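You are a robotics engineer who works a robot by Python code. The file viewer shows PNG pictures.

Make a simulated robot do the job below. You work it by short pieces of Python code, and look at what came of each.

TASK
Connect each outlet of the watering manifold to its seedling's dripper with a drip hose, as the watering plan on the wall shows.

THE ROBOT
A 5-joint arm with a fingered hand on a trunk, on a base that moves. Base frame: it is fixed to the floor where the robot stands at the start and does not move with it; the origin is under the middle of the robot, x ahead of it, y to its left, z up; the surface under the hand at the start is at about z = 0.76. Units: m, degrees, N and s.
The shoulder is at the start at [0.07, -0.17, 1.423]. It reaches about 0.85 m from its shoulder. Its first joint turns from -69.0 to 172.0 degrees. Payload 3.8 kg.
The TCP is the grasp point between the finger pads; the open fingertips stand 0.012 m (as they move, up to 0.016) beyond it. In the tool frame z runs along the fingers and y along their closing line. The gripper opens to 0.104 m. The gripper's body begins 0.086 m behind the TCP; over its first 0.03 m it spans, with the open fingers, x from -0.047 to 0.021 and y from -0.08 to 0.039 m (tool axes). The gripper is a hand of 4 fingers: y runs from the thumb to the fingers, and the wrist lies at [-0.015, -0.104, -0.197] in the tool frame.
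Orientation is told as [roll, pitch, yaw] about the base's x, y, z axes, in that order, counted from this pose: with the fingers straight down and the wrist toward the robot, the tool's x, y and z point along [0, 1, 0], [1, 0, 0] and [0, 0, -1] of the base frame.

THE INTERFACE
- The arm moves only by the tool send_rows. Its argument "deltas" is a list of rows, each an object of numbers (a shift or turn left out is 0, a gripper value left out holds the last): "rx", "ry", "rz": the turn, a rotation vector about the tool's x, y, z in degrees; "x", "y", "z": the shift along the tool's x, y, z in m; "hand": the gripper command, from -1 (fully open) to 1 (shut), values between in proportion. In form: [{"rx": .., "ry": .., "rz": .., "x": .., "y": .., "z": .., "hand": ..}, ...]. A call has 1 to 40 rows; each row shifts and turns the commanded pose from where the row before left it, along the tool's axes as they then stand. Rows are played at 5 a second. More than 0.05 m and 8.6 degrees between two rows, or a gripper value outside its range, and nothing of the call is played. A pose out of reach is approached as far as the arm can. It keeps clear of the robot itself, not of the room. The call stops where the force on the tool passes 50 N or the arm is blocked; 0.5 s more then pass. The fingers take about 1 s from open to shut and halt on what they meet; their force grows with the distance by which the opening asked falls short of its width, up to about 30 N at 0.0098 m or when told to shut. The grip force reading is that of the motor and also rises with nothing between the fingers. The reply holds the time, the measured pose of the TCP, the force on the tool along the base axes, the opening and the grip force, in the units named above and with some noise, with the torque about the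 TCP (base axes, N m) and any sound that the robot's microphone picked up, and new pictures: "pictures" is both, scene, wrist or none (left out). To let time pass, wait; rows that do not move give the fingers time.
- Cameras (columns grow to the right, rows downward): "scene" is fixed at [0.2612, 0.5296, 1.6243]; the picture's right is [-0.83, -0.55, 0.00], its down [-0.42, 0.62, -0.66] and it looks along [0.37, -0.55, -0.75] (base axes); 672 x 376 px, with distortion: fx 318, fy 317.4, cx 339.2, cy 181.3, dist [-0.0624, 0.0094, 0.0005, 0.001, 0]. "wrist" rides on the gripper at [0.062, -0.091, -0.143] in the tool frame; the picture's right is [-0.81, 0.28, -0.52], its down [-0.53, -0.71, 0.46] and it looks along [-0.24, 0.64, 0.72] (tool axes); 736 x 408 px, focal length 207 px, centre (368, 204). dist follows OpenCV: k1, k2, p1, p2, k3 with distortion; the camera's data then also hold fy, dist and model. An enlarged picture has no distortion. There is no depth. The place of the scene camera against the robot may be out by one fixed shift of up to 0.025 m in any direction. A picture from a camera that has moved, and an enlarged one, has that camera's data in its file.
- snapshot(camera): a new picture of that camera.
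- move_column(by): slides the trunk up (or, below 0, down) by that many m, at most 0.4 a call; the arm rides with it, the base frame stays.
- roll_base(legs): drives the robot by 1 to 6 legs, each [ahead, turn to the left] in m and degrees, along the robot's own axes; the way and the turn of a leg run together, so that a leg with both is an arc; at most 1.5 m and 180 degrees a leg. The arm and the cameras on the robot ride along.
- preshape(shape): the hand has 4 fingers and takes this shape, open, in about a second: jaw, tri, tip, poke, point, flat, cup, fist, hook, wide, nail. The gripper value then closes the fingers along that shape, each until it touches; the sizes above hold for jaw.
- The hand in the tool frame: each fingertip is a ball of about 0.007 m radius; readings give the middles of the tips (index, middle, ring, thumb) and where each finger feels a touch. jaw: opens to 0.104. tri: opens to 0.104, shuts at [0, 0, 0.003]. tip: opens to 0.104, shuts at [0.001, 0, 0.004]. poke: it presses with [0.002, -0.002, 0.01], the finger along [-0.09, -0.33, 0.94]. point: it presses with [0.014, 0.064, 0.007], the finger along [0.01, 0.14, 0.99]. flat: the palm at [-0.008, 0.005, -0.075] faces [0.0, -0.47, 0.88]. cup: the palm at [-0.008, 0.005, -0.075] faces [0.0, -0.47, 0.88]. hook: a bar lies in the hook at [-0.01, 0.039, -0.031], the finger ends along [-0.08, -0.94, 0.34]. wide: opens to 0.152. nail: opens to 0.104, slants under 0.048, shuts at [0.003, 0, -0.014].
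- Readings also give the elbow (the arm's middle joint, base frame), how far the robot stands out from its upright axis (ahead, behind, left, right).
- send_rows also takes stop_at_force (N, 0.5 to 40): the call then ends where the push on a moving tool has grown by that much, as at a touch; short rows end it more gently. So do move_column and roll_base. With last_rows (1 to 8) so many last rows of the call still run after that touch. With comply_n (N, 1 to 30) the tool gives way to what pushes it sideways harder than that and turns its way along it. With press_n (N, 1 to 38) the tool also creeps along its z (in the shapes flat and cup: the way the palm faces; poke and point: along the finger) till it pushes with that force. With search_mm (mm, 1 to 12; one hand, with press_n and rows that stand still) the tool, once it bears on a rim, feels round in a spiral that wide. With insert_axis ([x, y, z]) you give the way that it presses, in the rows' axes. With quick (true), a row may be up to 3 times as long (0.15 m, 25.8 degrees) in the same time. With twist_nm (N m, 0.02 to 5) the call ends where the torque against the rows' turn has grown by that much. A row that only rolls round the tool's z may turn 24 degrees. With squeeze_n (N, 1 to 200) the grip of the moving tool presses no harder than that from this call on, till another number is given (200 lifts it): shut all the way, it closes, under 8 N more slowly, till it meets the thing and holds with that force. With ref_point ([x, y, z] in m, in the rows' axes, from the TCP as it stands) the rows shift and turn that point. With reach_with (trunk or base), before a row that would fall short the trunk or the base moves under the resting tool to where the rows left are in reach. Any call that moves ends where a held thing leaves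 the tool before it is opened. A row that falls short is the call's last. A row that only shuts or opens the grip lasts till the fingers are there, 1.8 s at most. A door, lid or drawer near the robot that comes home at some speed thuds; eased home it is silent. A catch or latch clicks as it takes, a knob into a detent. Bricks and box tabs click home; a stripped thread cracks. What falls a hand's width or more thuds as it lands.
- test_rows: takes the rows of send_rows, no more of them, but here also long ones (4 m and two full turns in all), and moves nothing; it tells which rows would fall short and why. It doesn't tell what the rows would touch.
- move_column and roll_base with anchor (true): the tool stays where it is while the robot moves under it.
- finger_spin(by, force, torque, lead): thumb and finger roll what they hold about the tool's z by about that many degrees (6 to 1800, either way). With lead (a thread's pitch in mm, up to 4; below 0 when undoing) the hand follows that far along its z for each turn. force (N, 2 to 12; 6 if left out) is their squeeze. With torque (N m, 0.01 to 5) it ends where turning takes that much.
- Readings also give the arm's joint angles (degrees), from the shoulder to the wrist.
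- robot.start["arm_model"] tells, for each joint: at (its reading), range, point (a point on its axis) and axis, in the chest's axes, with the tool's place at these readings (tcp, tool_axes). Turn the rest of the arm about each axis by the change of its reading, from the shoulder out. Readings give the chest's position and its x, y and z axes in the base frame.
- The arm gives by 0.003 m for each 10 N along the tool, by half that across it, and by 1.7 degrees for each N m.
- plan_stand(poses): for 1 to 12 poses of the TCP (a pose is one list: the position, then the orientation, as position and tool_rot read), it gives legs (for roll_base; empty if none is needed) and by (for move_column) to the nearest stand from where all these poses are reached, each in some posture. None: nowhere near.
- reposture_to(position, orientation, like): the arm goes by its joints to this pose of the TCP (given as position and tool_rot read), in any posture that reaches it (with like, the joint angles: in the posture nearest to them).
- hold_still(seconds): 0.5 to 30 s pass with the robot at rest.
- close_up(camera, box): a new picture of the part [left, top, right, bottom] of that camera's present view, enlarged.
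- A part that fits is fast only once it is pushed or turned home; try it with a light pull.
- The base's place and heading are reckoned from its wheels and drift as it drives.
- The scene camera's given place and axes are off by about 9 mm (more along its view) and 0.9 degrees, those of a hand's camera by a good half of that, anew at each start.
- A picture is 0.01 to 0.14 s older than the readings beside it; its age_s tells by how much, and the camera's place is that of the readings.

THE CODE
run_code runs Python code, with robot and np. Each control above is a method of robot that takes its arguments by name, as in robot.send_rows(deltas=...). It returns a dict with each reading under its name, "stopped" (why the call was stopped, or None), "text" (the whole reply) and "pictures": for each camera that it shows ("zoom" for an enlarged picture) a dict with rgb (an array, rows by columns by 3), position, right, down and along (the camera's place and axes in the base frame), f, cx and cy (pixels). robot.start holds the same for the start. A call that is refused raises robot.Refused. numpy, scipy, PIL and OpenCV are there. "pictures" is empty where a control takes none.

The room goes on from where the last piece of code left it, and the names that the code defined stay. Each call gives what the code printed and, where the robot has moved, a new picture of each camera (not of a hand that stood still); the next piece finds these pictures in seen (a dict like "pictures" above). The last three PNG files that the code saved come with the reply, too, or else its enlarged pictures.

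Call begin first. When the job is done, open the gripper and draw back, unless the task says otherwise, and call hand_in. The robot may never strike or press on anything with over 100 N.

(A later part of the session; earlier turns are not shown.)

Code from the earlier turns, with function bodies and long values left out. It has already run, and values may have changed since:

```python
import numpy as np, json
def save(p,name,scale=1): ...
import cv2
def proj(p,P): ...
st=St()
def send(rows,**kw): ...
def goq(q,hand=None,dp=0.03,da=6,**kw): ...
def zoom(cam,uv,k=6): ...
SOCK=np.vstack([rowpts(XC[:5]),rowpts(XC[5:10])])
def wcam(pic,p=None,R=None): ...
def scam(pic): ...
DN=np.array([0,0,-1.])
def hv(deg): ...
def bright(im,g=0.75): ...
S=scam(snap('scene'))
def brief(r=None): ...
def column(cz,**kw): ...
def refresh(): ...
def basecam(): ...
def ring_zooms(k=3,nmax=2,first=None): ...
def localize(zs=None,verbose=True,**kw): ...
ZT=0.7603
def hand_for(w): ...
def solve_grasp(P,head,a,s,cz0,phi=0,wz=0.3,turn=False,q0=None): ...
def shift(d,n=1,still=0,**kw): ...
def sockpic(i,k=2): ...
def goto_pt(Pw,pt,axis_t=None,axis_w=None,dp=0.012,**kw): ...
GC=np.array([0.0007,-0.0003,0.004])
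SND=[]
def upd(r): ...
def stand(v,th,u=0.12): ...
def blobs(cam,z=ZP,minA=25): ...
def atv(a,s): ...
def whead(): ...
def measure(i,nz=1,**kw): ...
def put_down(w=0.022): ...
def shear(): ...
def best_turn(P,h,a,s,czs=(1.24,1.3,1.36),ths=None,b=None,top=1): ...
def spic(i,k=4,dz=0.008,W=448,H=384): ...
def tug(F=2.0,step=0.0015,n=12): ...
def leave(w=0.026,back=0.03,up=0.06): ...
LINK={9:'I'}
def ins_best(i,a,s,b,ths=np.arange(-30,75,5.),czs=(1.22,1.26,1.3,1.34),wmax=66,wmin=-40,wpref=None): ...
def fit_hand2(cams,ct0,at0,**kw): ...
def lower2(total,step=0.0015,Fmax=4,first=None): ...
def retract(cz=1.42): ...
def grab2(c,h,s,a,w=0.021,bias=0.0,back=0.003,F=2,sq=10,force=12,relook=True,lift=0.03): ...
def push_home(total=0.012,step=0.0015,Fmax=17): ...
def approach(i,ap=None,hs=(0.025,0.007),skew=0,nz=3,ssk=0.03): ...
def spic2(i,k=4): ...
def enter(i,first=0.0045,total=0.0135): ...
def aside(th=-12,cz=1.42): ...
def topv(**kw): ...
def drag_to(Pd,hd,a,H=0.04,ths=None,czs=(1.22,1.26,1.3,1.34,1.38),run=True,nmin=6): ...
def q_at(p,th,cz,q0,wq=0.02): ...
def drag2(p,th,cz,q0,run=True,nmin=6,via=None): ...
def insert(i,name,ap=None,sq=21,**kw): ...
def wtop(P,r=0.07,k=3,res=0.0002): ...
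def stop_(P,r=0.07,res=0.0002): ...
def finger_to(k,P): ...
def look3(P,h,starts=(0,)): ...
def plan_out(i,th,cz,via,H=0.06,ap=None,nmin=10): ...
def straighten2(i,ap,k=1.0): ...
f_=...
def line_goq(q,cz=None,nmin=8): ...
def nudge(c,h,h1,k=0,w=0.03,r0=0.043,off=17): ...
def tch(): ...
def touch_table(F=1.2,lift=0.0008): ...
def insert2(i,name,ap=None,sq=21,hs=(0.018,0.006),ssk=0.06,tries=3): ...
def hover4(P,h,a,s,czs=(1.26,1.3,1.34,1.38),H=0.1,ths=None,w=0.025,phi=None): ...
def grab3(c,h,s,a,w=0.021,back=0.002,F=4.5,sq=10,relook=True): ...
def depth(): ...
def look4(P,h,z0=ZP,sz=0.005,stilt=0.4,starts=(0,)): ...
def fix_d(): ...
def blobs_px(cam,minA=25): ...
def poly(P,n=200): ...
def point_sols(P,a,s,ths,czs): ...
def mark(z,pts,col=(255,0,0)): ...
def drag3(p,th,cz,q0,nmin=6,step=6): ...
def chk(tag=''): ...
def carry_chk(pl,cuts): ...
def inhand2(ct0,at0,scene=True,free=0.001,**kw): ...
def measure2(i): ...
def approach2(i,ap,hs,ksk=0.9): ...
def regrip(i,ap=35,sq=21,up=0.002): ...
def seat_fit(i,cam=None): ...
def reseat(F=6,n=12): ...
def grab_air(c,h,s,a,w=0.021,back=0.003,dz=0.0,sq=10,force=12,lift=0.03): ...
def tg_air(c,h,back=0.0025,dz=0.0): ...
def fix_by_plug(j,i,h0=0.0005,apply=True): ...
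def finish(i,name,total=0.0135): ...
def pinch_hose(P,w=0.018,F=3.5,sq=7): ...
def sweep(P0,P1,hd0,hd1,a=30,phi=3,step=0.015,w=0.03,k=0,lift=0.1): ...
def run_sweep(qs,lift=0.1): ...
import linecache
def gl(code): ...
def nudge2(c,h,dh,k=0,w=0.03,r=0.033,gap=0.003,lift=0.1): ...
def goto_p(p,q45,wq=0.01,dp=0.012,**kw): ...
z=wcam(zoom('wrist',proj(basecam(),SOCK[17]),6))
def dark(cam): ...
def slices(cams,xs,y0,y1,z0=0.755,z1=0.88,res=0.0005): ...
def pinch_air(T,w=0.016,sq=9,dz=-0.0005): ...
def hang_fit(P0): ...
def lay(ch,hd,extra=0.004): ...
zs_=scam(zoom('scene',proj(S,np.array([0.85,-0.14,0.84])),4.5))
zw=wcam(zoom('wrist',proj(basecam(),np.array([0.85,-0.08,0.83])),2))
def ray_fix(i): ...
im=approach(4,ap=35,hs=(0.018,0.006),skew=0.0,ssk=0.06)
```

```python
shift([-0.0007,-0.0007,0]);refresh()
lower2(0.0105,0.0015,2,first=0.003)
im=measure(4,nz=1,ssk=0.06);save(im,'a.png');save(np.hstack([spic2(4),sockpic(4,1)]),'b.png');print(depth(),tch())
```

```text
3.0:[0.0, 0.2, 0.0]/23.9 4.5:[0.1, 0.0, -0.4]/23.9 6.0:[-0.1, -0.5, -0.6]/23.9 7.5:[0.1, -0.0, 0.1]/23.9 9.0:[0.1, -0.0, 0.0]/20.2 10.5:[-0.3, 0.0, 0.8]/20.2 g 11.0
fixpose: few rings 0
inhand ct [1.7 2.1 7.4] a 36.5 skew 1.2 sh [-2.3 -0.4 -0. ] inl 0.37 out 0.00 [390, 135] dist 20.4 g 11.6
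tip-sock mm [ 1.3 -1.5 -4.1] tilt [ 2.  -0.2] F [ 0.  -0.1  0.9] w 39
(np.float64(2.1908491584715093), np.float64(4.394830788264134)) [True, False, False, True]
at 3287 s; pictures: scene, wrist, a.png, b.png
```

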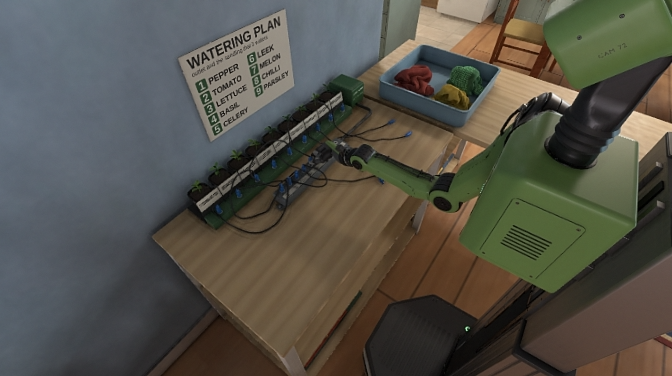

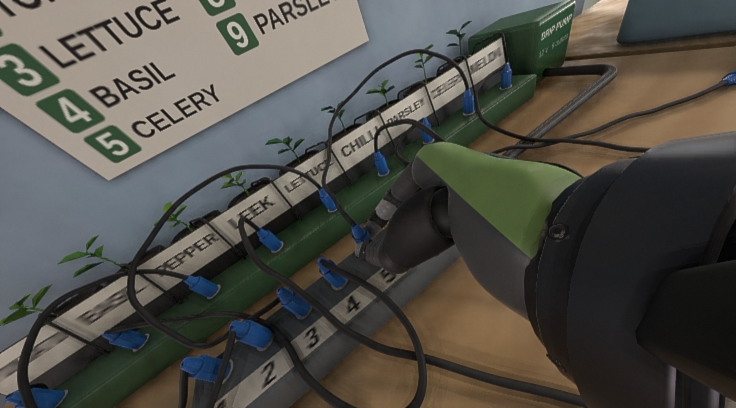

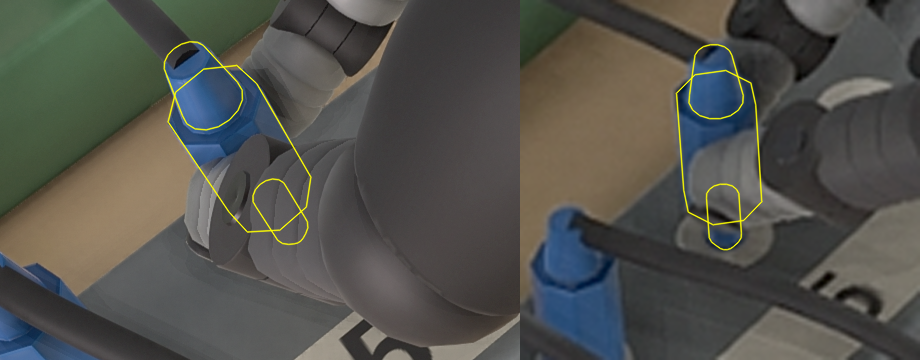

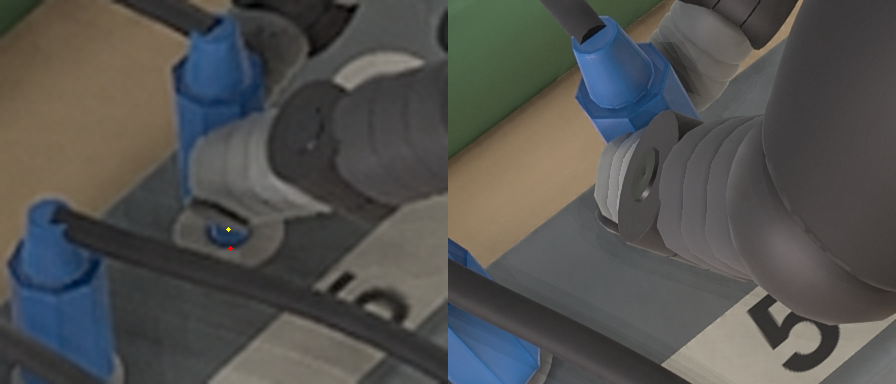

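```python
r=send([{'hand':1.0},{}],squeeze_n=10);refresh();print(r['gripper_force'],shear(),st.F.round(1))
shift(0.0015*hv(whead()));refresh();print(shear(),st.F.round(1))
lower2(0.003,0.0015,2.5)
im=measure2(4);save(im,'a.png');print(tch())
```

```text
4.5 [-0.9, 19.8, 1.2] [ 0.1 -0.2  0.4]
[-0.6, 19.4, 1.9] [ 0.1 -0.3  1.8]
1.5:[0.1, -0.2, 2.4]/21.2 3.0:[-0.2, -0.1, 3.5]/21.2 g 10.0
fixpose: few rings 0
ct [2.4 0.2 5.9] a 32.7 skew 4.0 sh [-0.7 -2.2  0. ] inl 0.53 [0.3 3.4] [1.0, 21.2, 1.7]
tip-sock [ 0.6 -1.1 -5.3] tilt [ 0.8 -4.7] [-0.1 -0.2  3.6]
[True, False, False, True]
at 3292 s; pictures: scene, wrist, a.png
```

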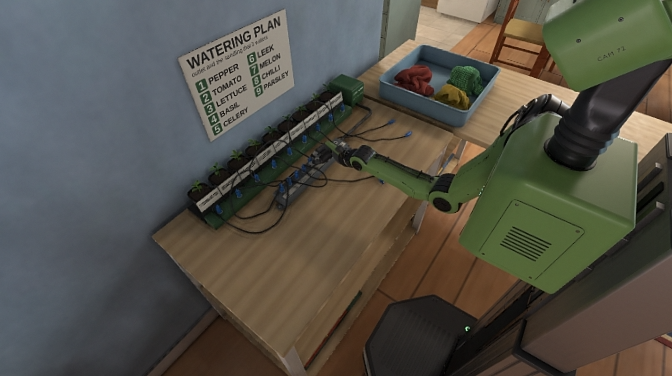

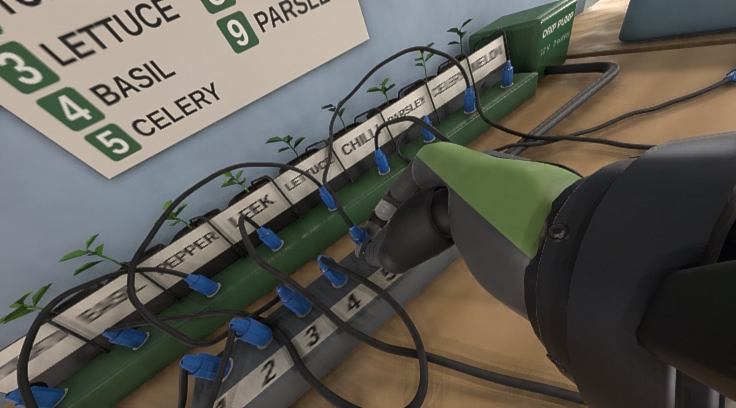

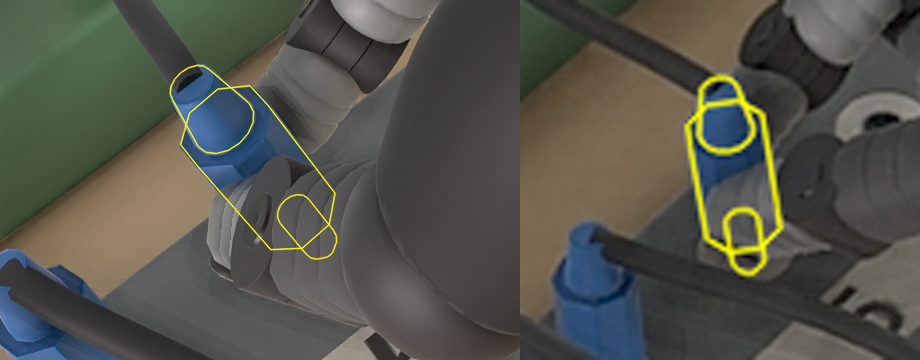

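```python
def regrip2(i,ap=35,up=0.002,w=0.019):
    for k in range(6):
        if st.F[2]<1.2: break
        upd(robot.move_column(by=0.0012));refresh()
    im=measure2(i)
    send([{'hand':hand_for(w)},{},{}]);refresh()
    im=measure2(i);cw=st.p+st.R@st.ct
    tgt=np.r_[(cw[:2]+SOCK[i][:2])/2,cw[2]+up];print('move',((tgt-st.p-st.R@GC)*1e3).round(1))
    goto_pt(tgt,GC,atv(ap,st.s),DN);refresh()
    r=send([{'hand':1.0},{},{}],squeeze_n=8);refresh();print('regrip',r['gripper_force'],shear(),st.F.round(1))
    st.ct=GC+atv(ap,st.s)*up;st.at=atv(ap,st.s);return np.vstack([im,measure2(i)])
im=regrip2(4);save(im,'a.png')
```

```text
fixpose: few rings 0
ct [1.9 0.9 7.3] a 31.8 skew 2.5 sh [-1.6 -2.4  0. ] inl 0.51 [1.6 3.9] [0.4, 21.8, 1.0]
tip-sock [ 0.6 -1.1 -6. ] tilt [-1. -4.] [-0.2 -0.1 -0.4]
fixpose: few rings 0
ct [1.6 0.4 7.3] a 30.8 skew 2.8 sh [-1.1 -2.7  0. ] inl 0.55 [1.5 3.6] [0.0, 30.9, -0.1]
tip-sock [ 0.5 -1.5 -6.3] tilt [-1.5 -4.9] [ 0.1 -0.1  0.2]
move [2.4 1.2 0.8]
regrip 8.5 [0.5, 23.0, 1.4] [-0.4  0.2  0.2]
fixpose: few rings 0
ct [ 0.9 -1.1  3.1] a 30.3 skew 1.3 sh [-0.3 -1.1  0. ] inl 0.56 [-0.7  0.4] [0.5, 23.0, 1.4]
tip-sock [-1.3  0.3 -3. ] tilt [-2.8 -4.1] [-0.3  0.2  0.1]
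at 3301 s; pictures: scene, wrist, a.png
```

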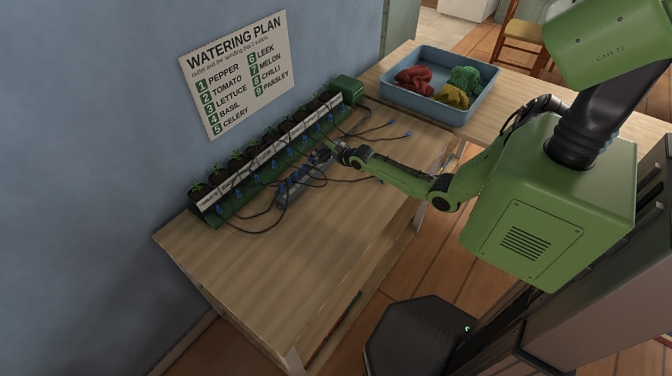

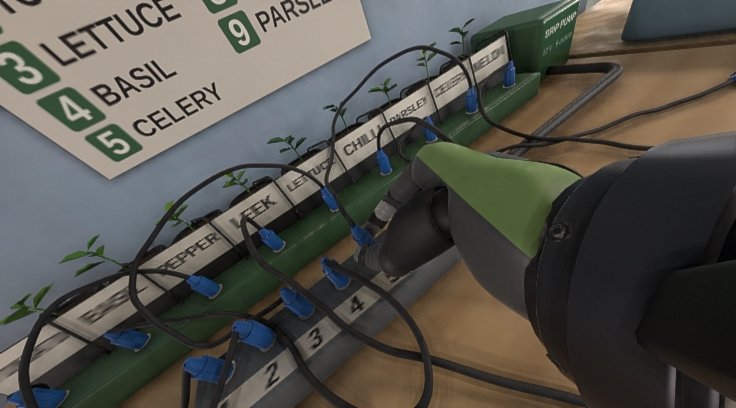

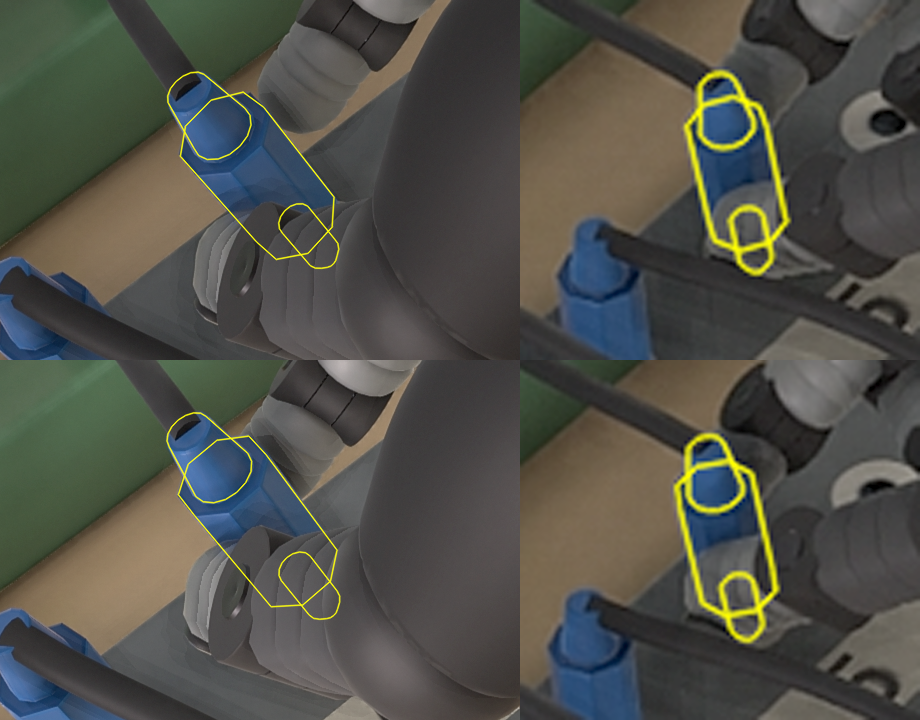

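```python
lower2(0.0015,0.0015,2.5)
shift([-0.0008,-0.0011,0]);refresh()
r=send([{'hand':1.0},{}],squeeze_n=20);refresh();print(r['gripper_force'],shear(),st.F.round(1))
res=finish(4,'B',0.021);print(res)
hh,im=seat_fit(4);print(hh)
save(np.hstack([spic(4,3),sockpic(4,1)]),'b.png')
```

```text
1.5:[0.1, 0.2, 1.7]/23.0 g 7.8
19.7 [0.6, 21.2, 1.8] [-0.3  0.6  1.7]
   3315.0 heard: snap
1.5:[-0.5, 0.8, 2.2]/21.7 3.0:[-0.5, 0.2, 2.8]/22.6 4.5:[-0.1, 0.1, 3.1]/21.9 6.0:[0.5, -0.3, 3.7]/21.9 7.5:[-0.2, -0.4, 5.9]/21.9 9.0:[-0.9, -0.2, 7.0]/21.7 10.5:[-0.9, -0.3, 8.9]/21.7 12.0:[-1.0, -0.0, 9.7]/21.7 13.5:[-1.1, -0.1, 11.3]/21.7 15.0:[-1.1, -0.2, 8.6]/22.0 [-0.5, 22.0, 1.3] [True, False, False, True]
tug [5.8, 4.3, 1.9, -0.1, -0.4, -0.1, -1.2, -1.8, -2.0, -2.7] 
reseat [-0.0, 0.1, 1.5, 4.2, 2.6, 1.1]
F [-0.5  0.6 -0.4]
True
1.5816377522191882
at 3337 s; pictures: scene, wrist, b.png
```

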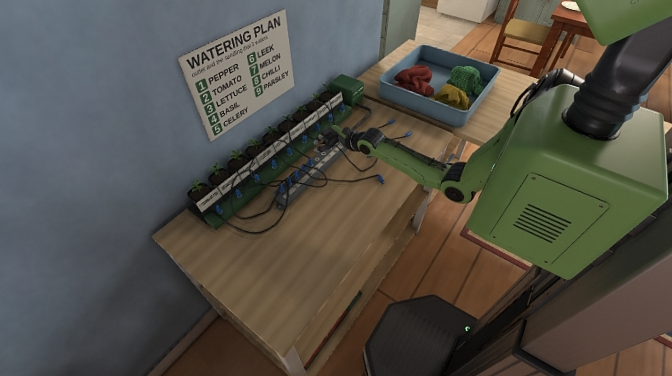

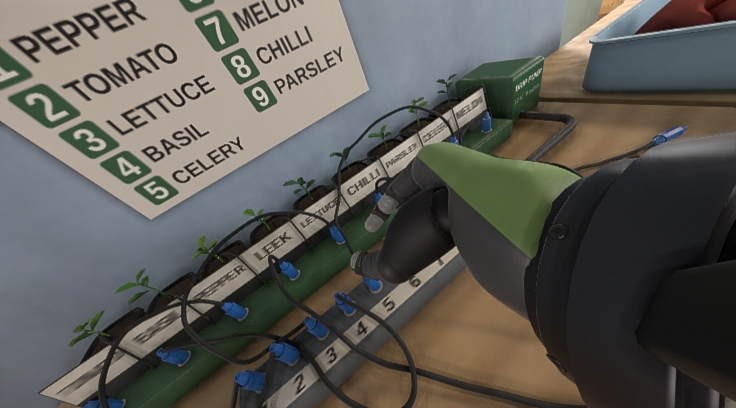

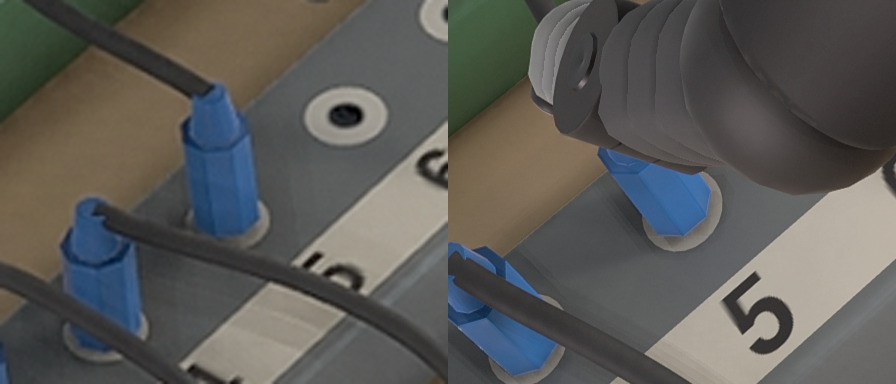

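```python
def press_again(i,F=10,ap=35):
    send([{'hand':hand_for(0.026)},{},{}]);tgt=SOCK[i]+[0,0,0.0165]
    g=st.p+st.R@GC;column(st.cp[2]-(g[2]-tgt[2]-0.012),stop_at_force=3);refresh()
    goto_pt(tgt-0.008*hv(whead()),GC,atv(ap,-1),DN,stop_at_force=3);refresh()
    ct0=st.R.T@(SOCK[i]+[0,0,0.013]-st.p);at0=st.R.T@DN;Pp=st.p+st.R@ct0
    cs=[wcam(zoom('wrist',proj(basecam(),Pp),6)),scam(zoom('scene',proj(S,Pp),6))]
    o=fit_hand2(cs,ct0,at0,free=0.003,ssk=0.1);print('plug in hand frame',(o['ct']*1e3).round(1),(ct0*1e3).round(1),'sh',(o['sh']*1e3).round(1),'inl %.2f'%o['inl'])
    cw=st.p+st.R@(o['ct'] if o['inl']>0.3 and np.linalg.norm(o['ct']-ct0)<0.006 else ct0)
    goto_pt(cw+[0,0,0.003],GC,atv(ap,-1),DN,stop_at_force=3);refresh()
    r=send([{'hand':1.0},{},{}],squeeze_n=7);refresh();print(shear(),st.F.round(1),tch())
    st.ct=GC+atv(ap,-1)*0.003;st.at=atv(ap,-1);im=inhand2(st.ct,st.at,free=0.003,ssk=0.1)
    r=send([{'hand':1.0},{},{}],squeeze_n=20);refresh();n0=len(SND)
    push_home(total=0.016,step=0.0015,Fmax=F);print(SND[n0:])
    return im
def unload():
    for k in range(10):
        if st.F[2]<2.5: break
        upd(robot.move_column(by=0.003 if st.F[2]>6 else 0.0015));refresh()
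im=press_again(4,F=11);save(im,'a.png');print(seat_fit(4)[0])
unload();leave()
hh,im=seat_fit(4);print(hh)
save(np.hstack([spic(4,3),sockpic(4,1),cv2.resize(im,(274,384))]),'b.png')
```

```text
plug in hand frame [ 4.3 -0.2 15.9] [ 2.4 -0.1 12. ] sh [-2.4 -3.1  0. ] inl 0.61
[2.4, 23.9, 2.3] [-1.2  0.   0.3] [True, False, False, True]
ct [-1.  -2.1  4.1] a 33.7 skew 0.5 sh [-1.   0.1 -0. ] inl 0.53 [ 1.5 -1. ] [2.4, 23.9, 2.3]
1.5:[-0.0, -0.0, 2.0]/22.7 3.0:[0.1, -0.6, 5.1]/22.7 4.5:[0.5, -0.6, 5.8]/22.7 6.0:[0.1, -1.3, 8.1]/23.0 7.5:[-0.3, -0.2, 7.4]/22.6 9.0:[-1.0, -0.1, 8.6]/22.6 10.5:[-1.4, -0.8, 9.6]/22.6 12.0:[-1.6, -0.9, 11.2]/22.6 [0.0, 22.6, 1.6] [True, False, False, True]
[]
-0.8486831067732211
F [0.  0.4 0.7]
-0.33814080552065773
at 3367 s; pictures: scene, wrist, a.png, b.png
```

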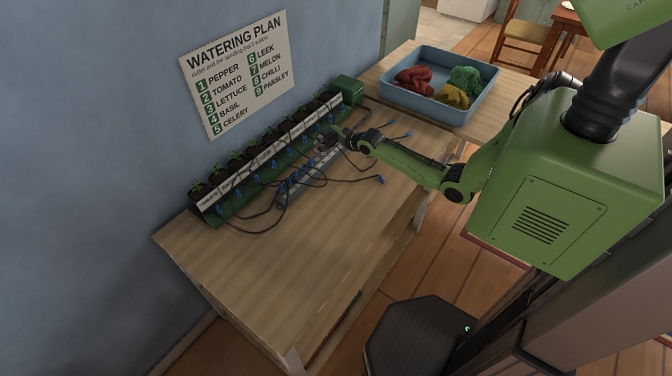

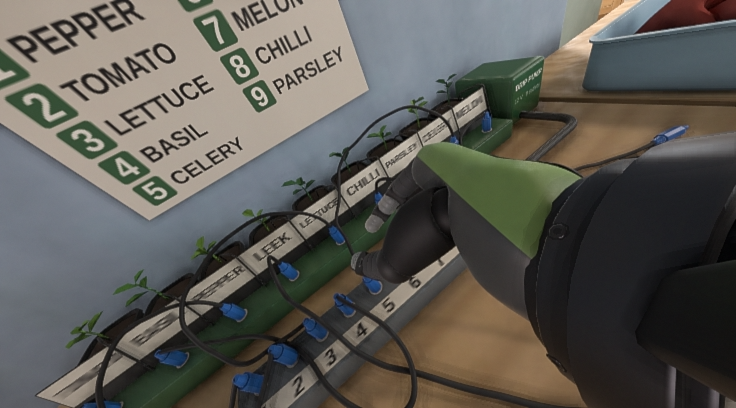

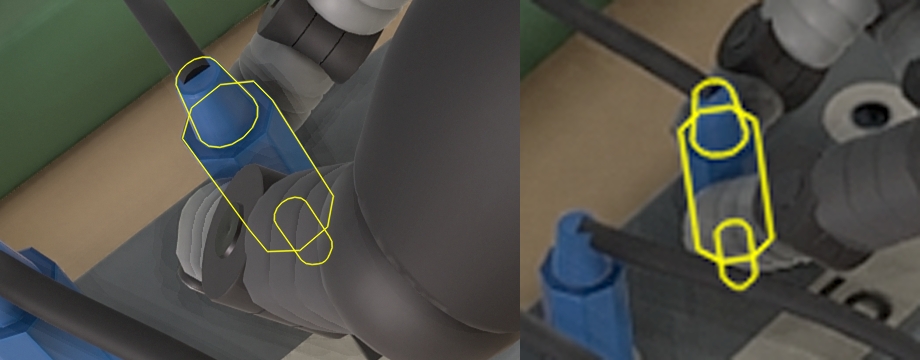

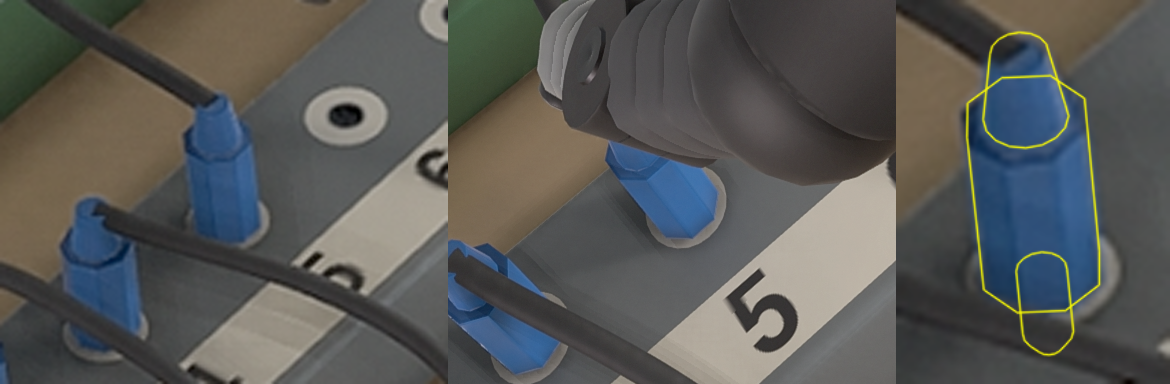

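```python
def finish(i,name,total=0.0135):
    ok=push_home(total)
    if not ok: print('NO SNAP');return False
    if not tug(n=15): print('TUG FAILED');return False
    reseat(F=8.5,n=10)
    leave();st.used.add(i);LINK[i]=name;return True
column(1.42);shift([-0.06,-0.03,0]);refresh()
for hd in (-45,-55,-65):
    o=best_turn(np.array([0.60,-0.21]),hd,36,-1,czs=(1.3,1.34,1.38,1.42),ths=np.arange(-45,60,3.));print(hd,f_(o) if o else None,o[0][3] if o else '')
hover4(np.array([0.58,-0.19]),-55,33,-1,czs=(1.38,1.40),H=0.09,ths=np.arange(0,25,2.))
localize(ring_zooms(k=2.5,nmax=3));brief()
c,h=look3(np.array([0.575,-0.177]),147);save(st.pz,'a.png')
```

```text
-45 0.7 th21 cz1.38 [-26, 36, 80, -8, -7] -45
-55 0.3 th12 cz1.42 [-11, 23, 69, -11, -20] -56
-65 0.1 th-6 cz1.38 [0, 8, 75, -25, -40] -65
0.3 th14 cz1.40 [-18, 25, 80, -17, -14]
[-18.  25.  80. -18. -14.] 1.4 {'pos': 0.0, 'phi': 0.5, 'skew': -0.0, 'a': 32.9, 'turn': -0.0}
localize: too few rings 1
t 3386.5 p [ 0.5783 -0.1891  0.8567] q [-18.1  25.1  79.8 -17.8 -14.3] F [ 0.   0.1 -0.4] w 0.0223 g 0.0 base [ 0.124  0.11  14.119] cz 1.487 stop None
plug [ 0.5729 -0.1743  0.7675] head 141.3 pitch 0.1 inl 1.00
at 3387 s; pictures: scene, wrist, a.png
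```

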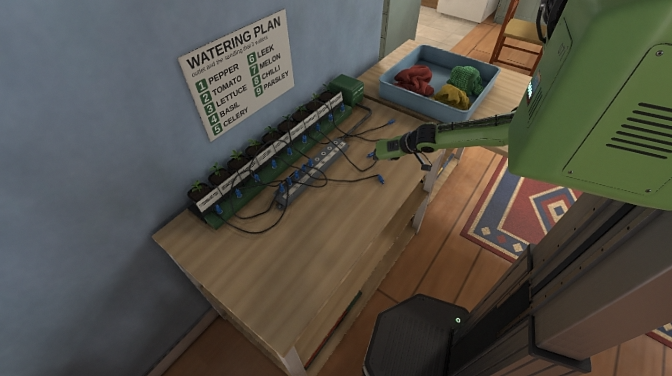

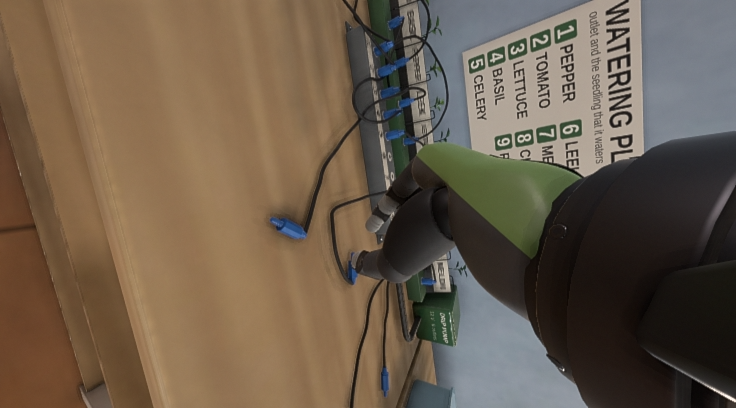

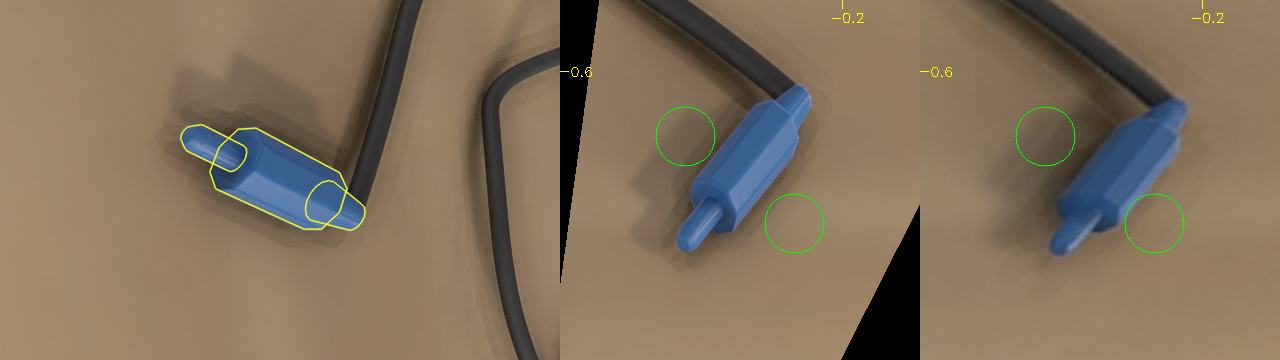

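```python
def nudge3(c,h,dh,k=0,w=0.03,r=0.0435,lift=0.1,off=17,end=13):
    J=np.r_[c[:2],0]-0.022*hv(h);sg=np.sign(dh)
    send([{'hand':hand_for(w)},{},{}])
    b0=h-sg*off;b1=h+dh-sg*end
    finger_to(k,J+r*hv(b0));touch_table()
    n=max(2,int(abs(b1-b0)/15));prev=J+r*hv(b0)
    for j in range(1,n+1):
        p=J+r*hv(b0+(b1-b0)*j/n);shift(p-prev,n=3);prev=p
        if abs(st.F[2])>4: upd(robot.move_column(by=0.0009))
    print(st.F.round(1));column(min(1.485,st.cp[2]+lift));refresh()
    return J+0.022*hv(h+dh)
Pn=nudge3(c,h,159,r=0.042)
shift([-0.02,0.02,0]);refresh()
z=scam(zoom('scene',proj(S,np.array([0.6,-0.2,0.76])),6));print(blobs(z))
save(stop_([0.6,-0.2],r=0.09,res=0.0003),'b.png')
```

```text
touch h 8.4 [-0.2 -0.3  0.9] [True, False, False, False]
[ 0.6  0.8 -0.3]
Traceback (most recent call last):
  File "code321", line 14, in <module>
    z=scam(zoom('scene',proj(S,np.array([0.6,-0.2,0.76])),6));print(blobs(z))
                                                                    ~~~~~^^^
  File "code57", line 6, in blobs
    return [(onz(cam,*(cen[i]+.5),z)[:2].round(3).tolist(),int(stt[i,4])) for i in range(1,n) if stt[i,4]>=minA]
             ~~~^^^^^^^^^^^^^^^^^^^^
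  File "code3", line 13, in onz
    o,d=ray(p,u,v); return o+d*(z-o[2])/d[2]
        ~~~^^^^^^^
TypeError: 'numpy.ndarray' object is not callable
at 3407 s; pictures: scene, wrist, 5162_zoom.png
```

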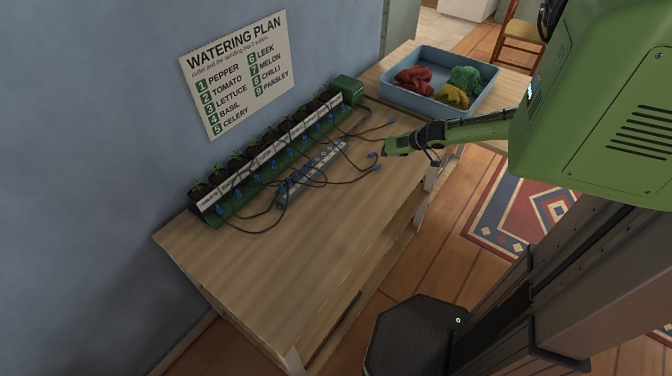

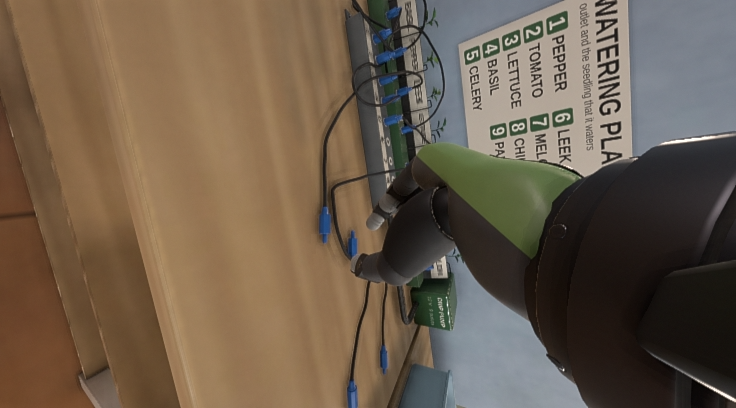

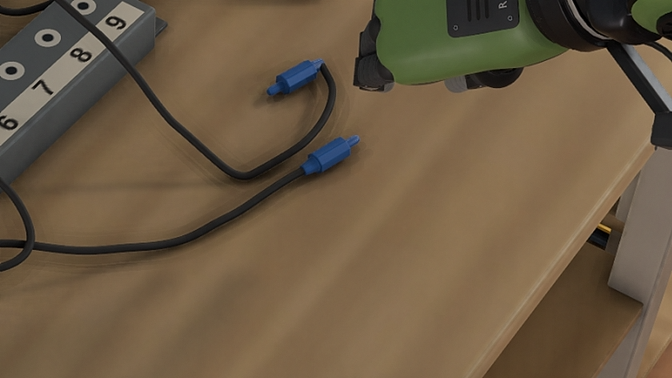

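```python
src=''.join(linecache.getlines('code3'));i0=src.index('def ray');i1=src.index('def ',i0+4);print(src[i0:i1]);exec(src[i0:i1])
print(blobs(z))
c,h=look3(np.array([0.617,-0.225]),-100);save(st.pz,'a.png')
for v in (0.11,0.21):
  for a_ in (10,20,28,34):
    o=best_turn(c[:2],h,a_,-1,czs=(1.26,1.3,1.34,1.38,1.42),ths=np.arange(-45,45,3.),b=stand(v,0));print(v,a_,f_(o) if o else None,o[0][3] if o else '')
```

```text
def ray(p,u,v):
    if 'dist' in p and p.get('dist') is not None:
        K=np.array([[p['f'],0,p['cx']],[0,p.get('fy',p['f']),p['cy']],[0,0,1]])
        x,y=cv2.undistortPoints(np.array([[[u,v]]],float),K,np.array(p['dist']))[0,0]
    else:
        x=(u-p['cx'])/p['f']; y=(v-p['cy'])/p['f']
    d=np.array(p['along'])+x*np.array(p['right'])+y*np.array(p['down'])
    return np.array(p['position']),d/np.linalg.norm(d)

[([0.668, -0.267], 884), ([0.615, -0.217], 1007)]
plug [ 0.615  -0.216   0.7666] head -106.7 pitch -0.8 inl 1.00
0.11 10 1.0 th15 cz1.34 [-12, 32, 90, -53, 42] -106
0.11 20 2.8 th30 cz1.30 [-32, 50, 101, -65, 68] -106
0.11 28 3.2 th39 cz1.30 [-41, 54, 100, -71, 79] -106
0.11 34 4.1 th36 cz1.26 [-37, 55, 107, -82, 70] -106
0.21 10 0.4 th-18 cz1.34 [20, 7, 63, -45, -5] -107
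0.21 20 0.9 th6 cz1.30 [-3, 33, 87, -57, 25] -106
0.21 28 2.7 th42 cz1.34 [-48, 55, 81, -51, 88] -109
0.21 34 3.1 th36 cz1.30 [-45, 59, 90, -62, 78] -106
at 3407 s; pictures: a.png
```

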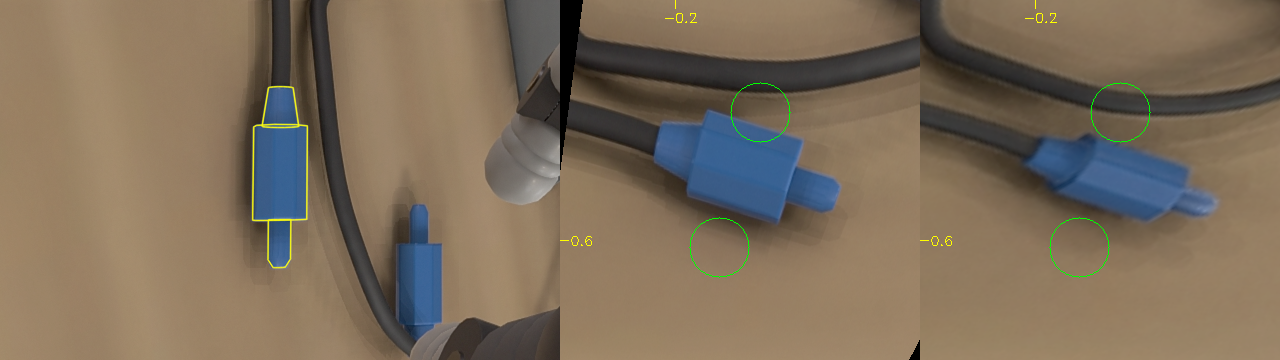

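```python
send([{'hand':hand_for(0.036)},{},{}]);finger_to(0,[0.620,-0.250]);touch_table()
shift([0.018,0.004,0],n=3);print(st.F.round(1));shift([-0.004,0,0],n=1);column(min(1.485,st.cp[2]+0.1));refresh()
o=best_turn(c[:2],h,34,-1,czs=(1.26,1.28,1.3),ths=np.arange(28,50,2.),top=5);print([(x[:4],x[4].tolist()) for x in o])
c,h=look3(c,h);save(st.pz,'a.png')
```

```text
touch h 8.3 [-0.2 -0.3  0.7] [False, False, False, False]
[-0.4  0.2  0.7]
[((3.29, np.float64(44.0), 1.3, -106), [-45.0, 55.0, 99.0, -75.0, 81.0]), ((3.59, np.float64(42.0), 1.3, -109), [-40.0, 52.0, 98.0, -77.0, 77.0]), ((4.01, np.float64(40.0), 1.28, -105), [-42.0, 56.0, 103.0, -77.0, 76.0]), ((4.09, np.float64(38.0), 1.28, -109), [-36.0, 53.0, 102.0, -81.0, 72.0]), ((4.24, np.float64(46.0), 1.3, -104), [-49.0, 56.0, 99.0, -73.0, 85.0])]
plug [ 0.6143 -0.2157  0.7666] head -107.2 pitch -0.8 inl 0.95
at 3416 s; pictures: scene, wrist, a.png
```

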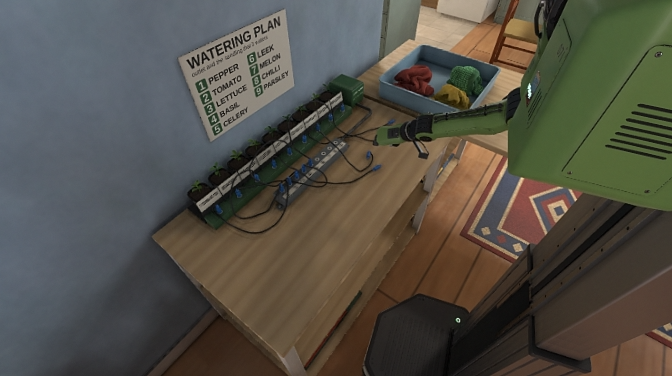

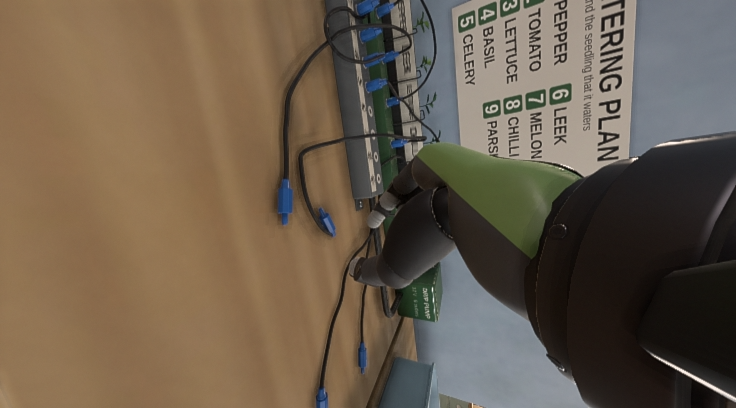

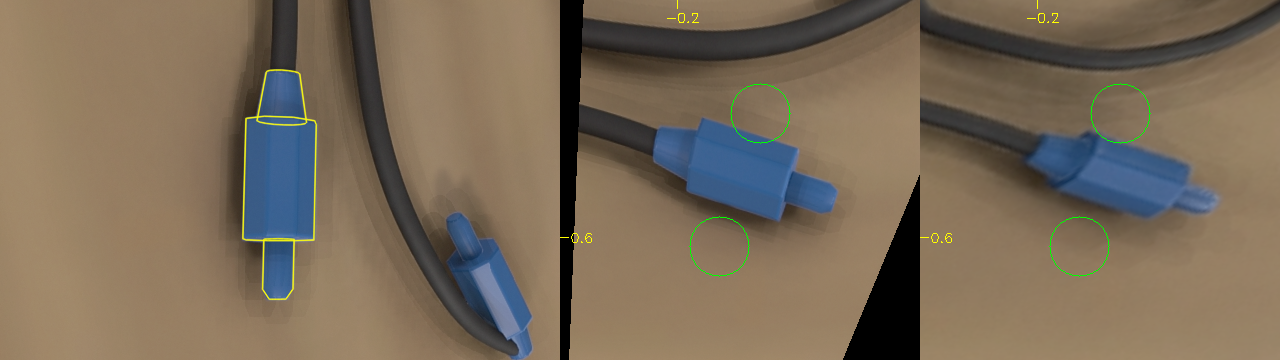

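```python
hover4(c[:2],h,34,-1,czs=(1.3,),H=0.1,ths=np.arange(40,46,2.))
localize(ring_zooms(k=2.5,nmax=3));brief()
c,h=look3(c,h);save(st.pz,'b.png')
im=grab2(c,h,-1,34,w=0.02,back=0.0025,F=3.5,sq=10,force=11,lift=0.03);print(depth());save(im,'a.png')
```

```text
3.4 th44 cz1.30 [-45, 54, 99, -75, 81]
[-42.  53.  97. -76.  79.] 1.304 {'pos': 0.0, 'phi': 0.4, 'skew': -0.4, 'a': 34.7, 'turn': -0.0}
loc rings [5, 6, 8] d(mm) [ 1.2 -1.3  0.3] deg [ 0.   -0.02 -0.12] res 0.11 Twb [ 0.0016  0.0048 -2.1172]
t 3431.3 p [ 0.6146 -0.2173  0.871 ] q [-42.8  53.2  97.5 -76.2  79.2] F [0.3 0.1 0.4] w 0.0236 g 0.0 base [ 0.125  0.108 43.904] cz 1.402 stop None
plug [ 0.6149 -0.2181  0.7661] head -108.6 pitch -0.4 inl 0.76
relook [ 2.1 -1.1  0.7] -0.2 inl 0.53
down [-0.9  2.3  7.2] [-0.6 -0.7  6. ] [True, False, False, True]
closed 9.6 [-0.1, 23.1, 1.9] [ 1.  -0.9  6.2]
force 10.9 shear [2.1, 23.3, 2.1]
inhand ct [0.8 0.6 7.1] a 34.8 skew 3.9 sh [0. 0. 0.] inl 0.29 out 0.00 [421] dist 22.4 g 11.0
(np.float64(1.9792670339252643), np.float64(2.275657249873452))
at 3445 s; pictures: scene, wrist, b.png, a.png
```

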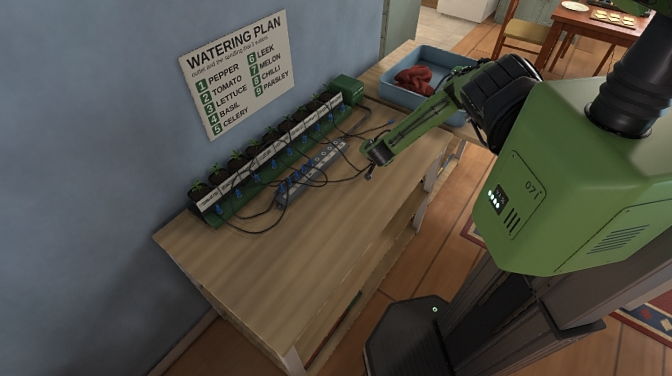

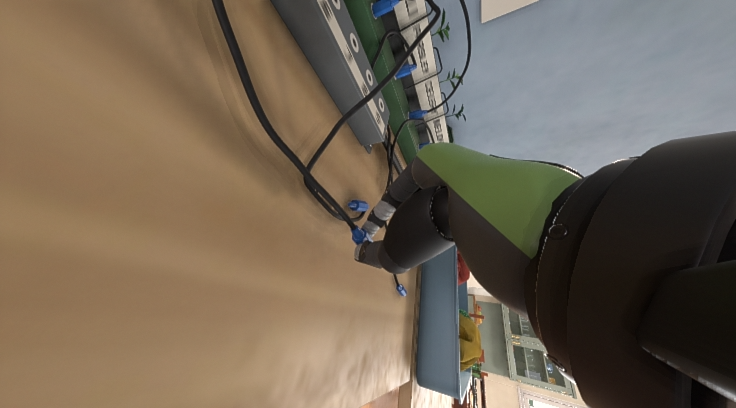

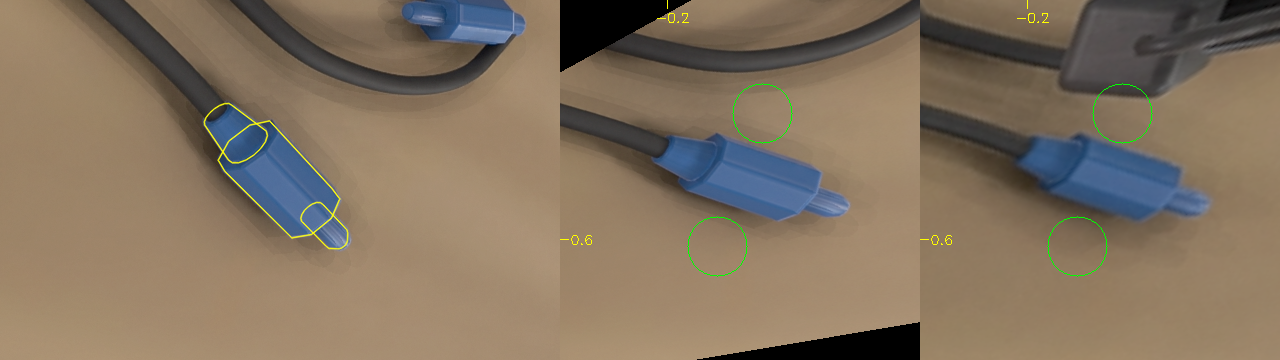

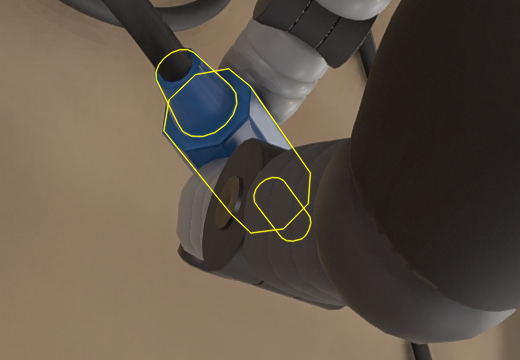

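```python
column(st.cp[2]+0.02);chk('up')
print(ins_best(5,35,-1,st.base),ins_best(5,35,-1,st.base,ths=np.arange(12,30,2.),czs=(1.26,1.28,1.3)))
pl=plan_out(5,10,1.28,[[0.66,-0.18,0.875],[0.74,-0.14,0.895]],ap=35,H=0.07,nmin=12)
```

```text
inhand ct [1.2 0.9 7.2] a 34.9 skew -5.8 sh [0. 0. 0.] inl 0.38 out 0.00 [449] dist 23.5 g 10.8
up [1.4 2.5] [-2.4, 23.5, 2.5]
(0.01, np.float64(0.0), 1.26, 36, array([ 18.,   8.,  73., -28.,  76.])) (0.01, np.float64(12.0), 1.3, 39, array([  9.,  22.,  71., -20.,  91.]))
[ 10.  20.  76. -25.  90.] 38
path [[0.62, -0.21, 0.83], [0.63, -0.2, 0.85], [0.64, -0.19, 0.86], [0.67, -0.18, 0.88], [0.68, -0.17, 0.88], [0.7, -0.16, 0.88], [0.72, -0.15, 0.89], [0.73, -0.14, 0.89], [0.77, -0.13, 0.89], [0.79, -0.12, 0.89], [0.8, -0.11, 0.89]] low 0.824 maxx 0.811 
[[-42.0, 53.0, 98.0, -77.0, 79.0], [-35.0, 56.0, 105.0, -74.0, 91.0], [-20.0, 49.0, 103.0, -64.0, 94.0], [-4.0, 36.0, 94.0, -49.0, 92.0], [10.0, 20.0, 76.0, -25.0, 90.0]]
at 3447 s; pictures: scene, wrist, 5218_zoom.png
```

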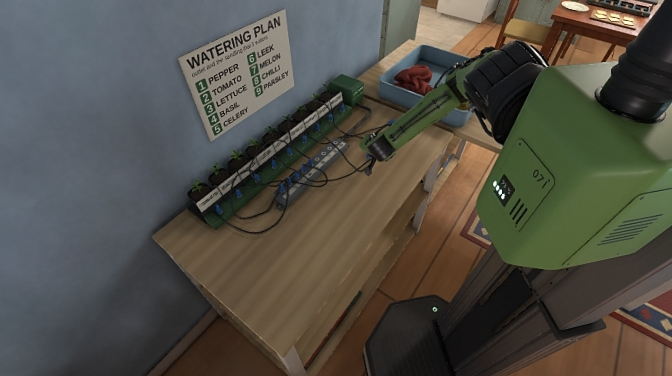

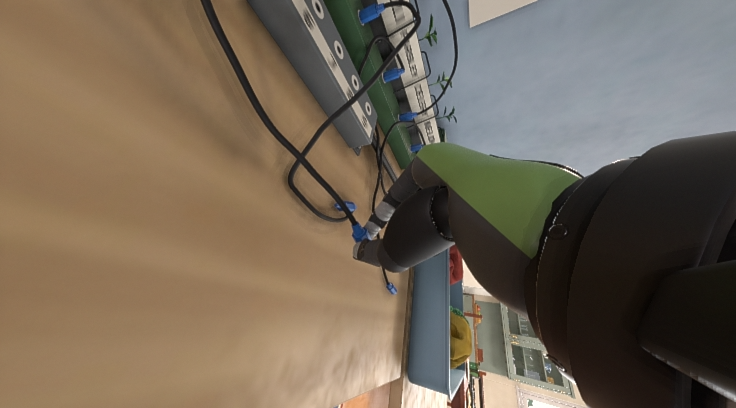

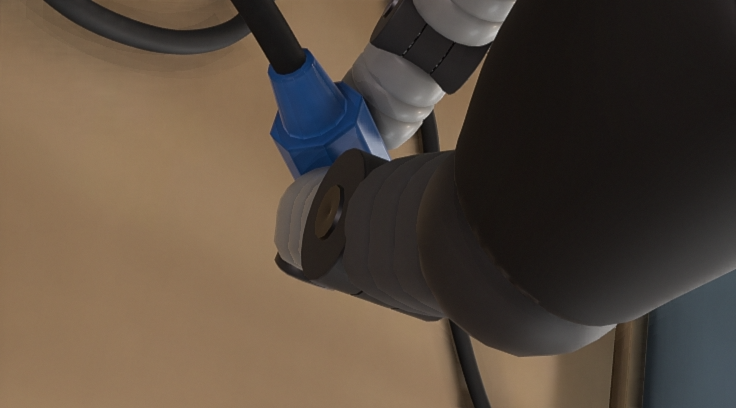

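```python
put_down(w=0.021);column(st.cp[2]+0.07);refresh()
c,h=look3(c,h);save(st.pz,'b.png')
q,cz,e=solve_grasp(np.r_[c[:2],ZT+0.009],h,35,-1,1.304,phi=0.0,q0=st.q);print(q.round(),round(cz,3),{k:round(float(v),1) for k,v in e.items()});goq(q);refresh()
im=grab2(c,h,-1,34,w=0.019,back=0.002,F=3.0,sq=10,force=11,lift=0.04);print(depth());save(im,'a.png');chk()
```

```text
put h 8.2
plug [ 0.6119 -0.2176  0.7655] head -110.3 pitch -0.6 inl 0.66
[-40.  51.  96. -79.  79.] 1.307 {'pos': 0.0, 'phi': -0.1, 'skew': -0.3, 'a': 35.5, 'turn': -0.0}
relook [ 1.6 -1.3  1.2] -0.6 inl 0.59
down [ 1.9 -0.7  8.1] [-0.4  0.   4.1] [True, False, False, True]
closed 10.2 [0.2, 22.7, 1.0] [ 1.1 -0.6  4.7]
force 11.0 shear [2.0, 21.8, 1.2]
inhand ct [1.8 0.9 4.5] a 34.2 skew 2.4 sh [0. 0. 0.] inl 0.31 out 0.00 [478] dist 21.8 g 10.9
(np.float64(-0.976354680574457), np.float64(1.1022587514659112))
inhand ct [1.6 0.9 4.6] a 33.5 skew 1.4 sh [0. 0. 0.] inl 0.34 out 0.00 [473] dist 21.8 g 10.8
 [-0.7  1.1] [2.0, 21.8, 1.2]
at 3468 s; pictures: scene, wrist, b.png, a.png
```

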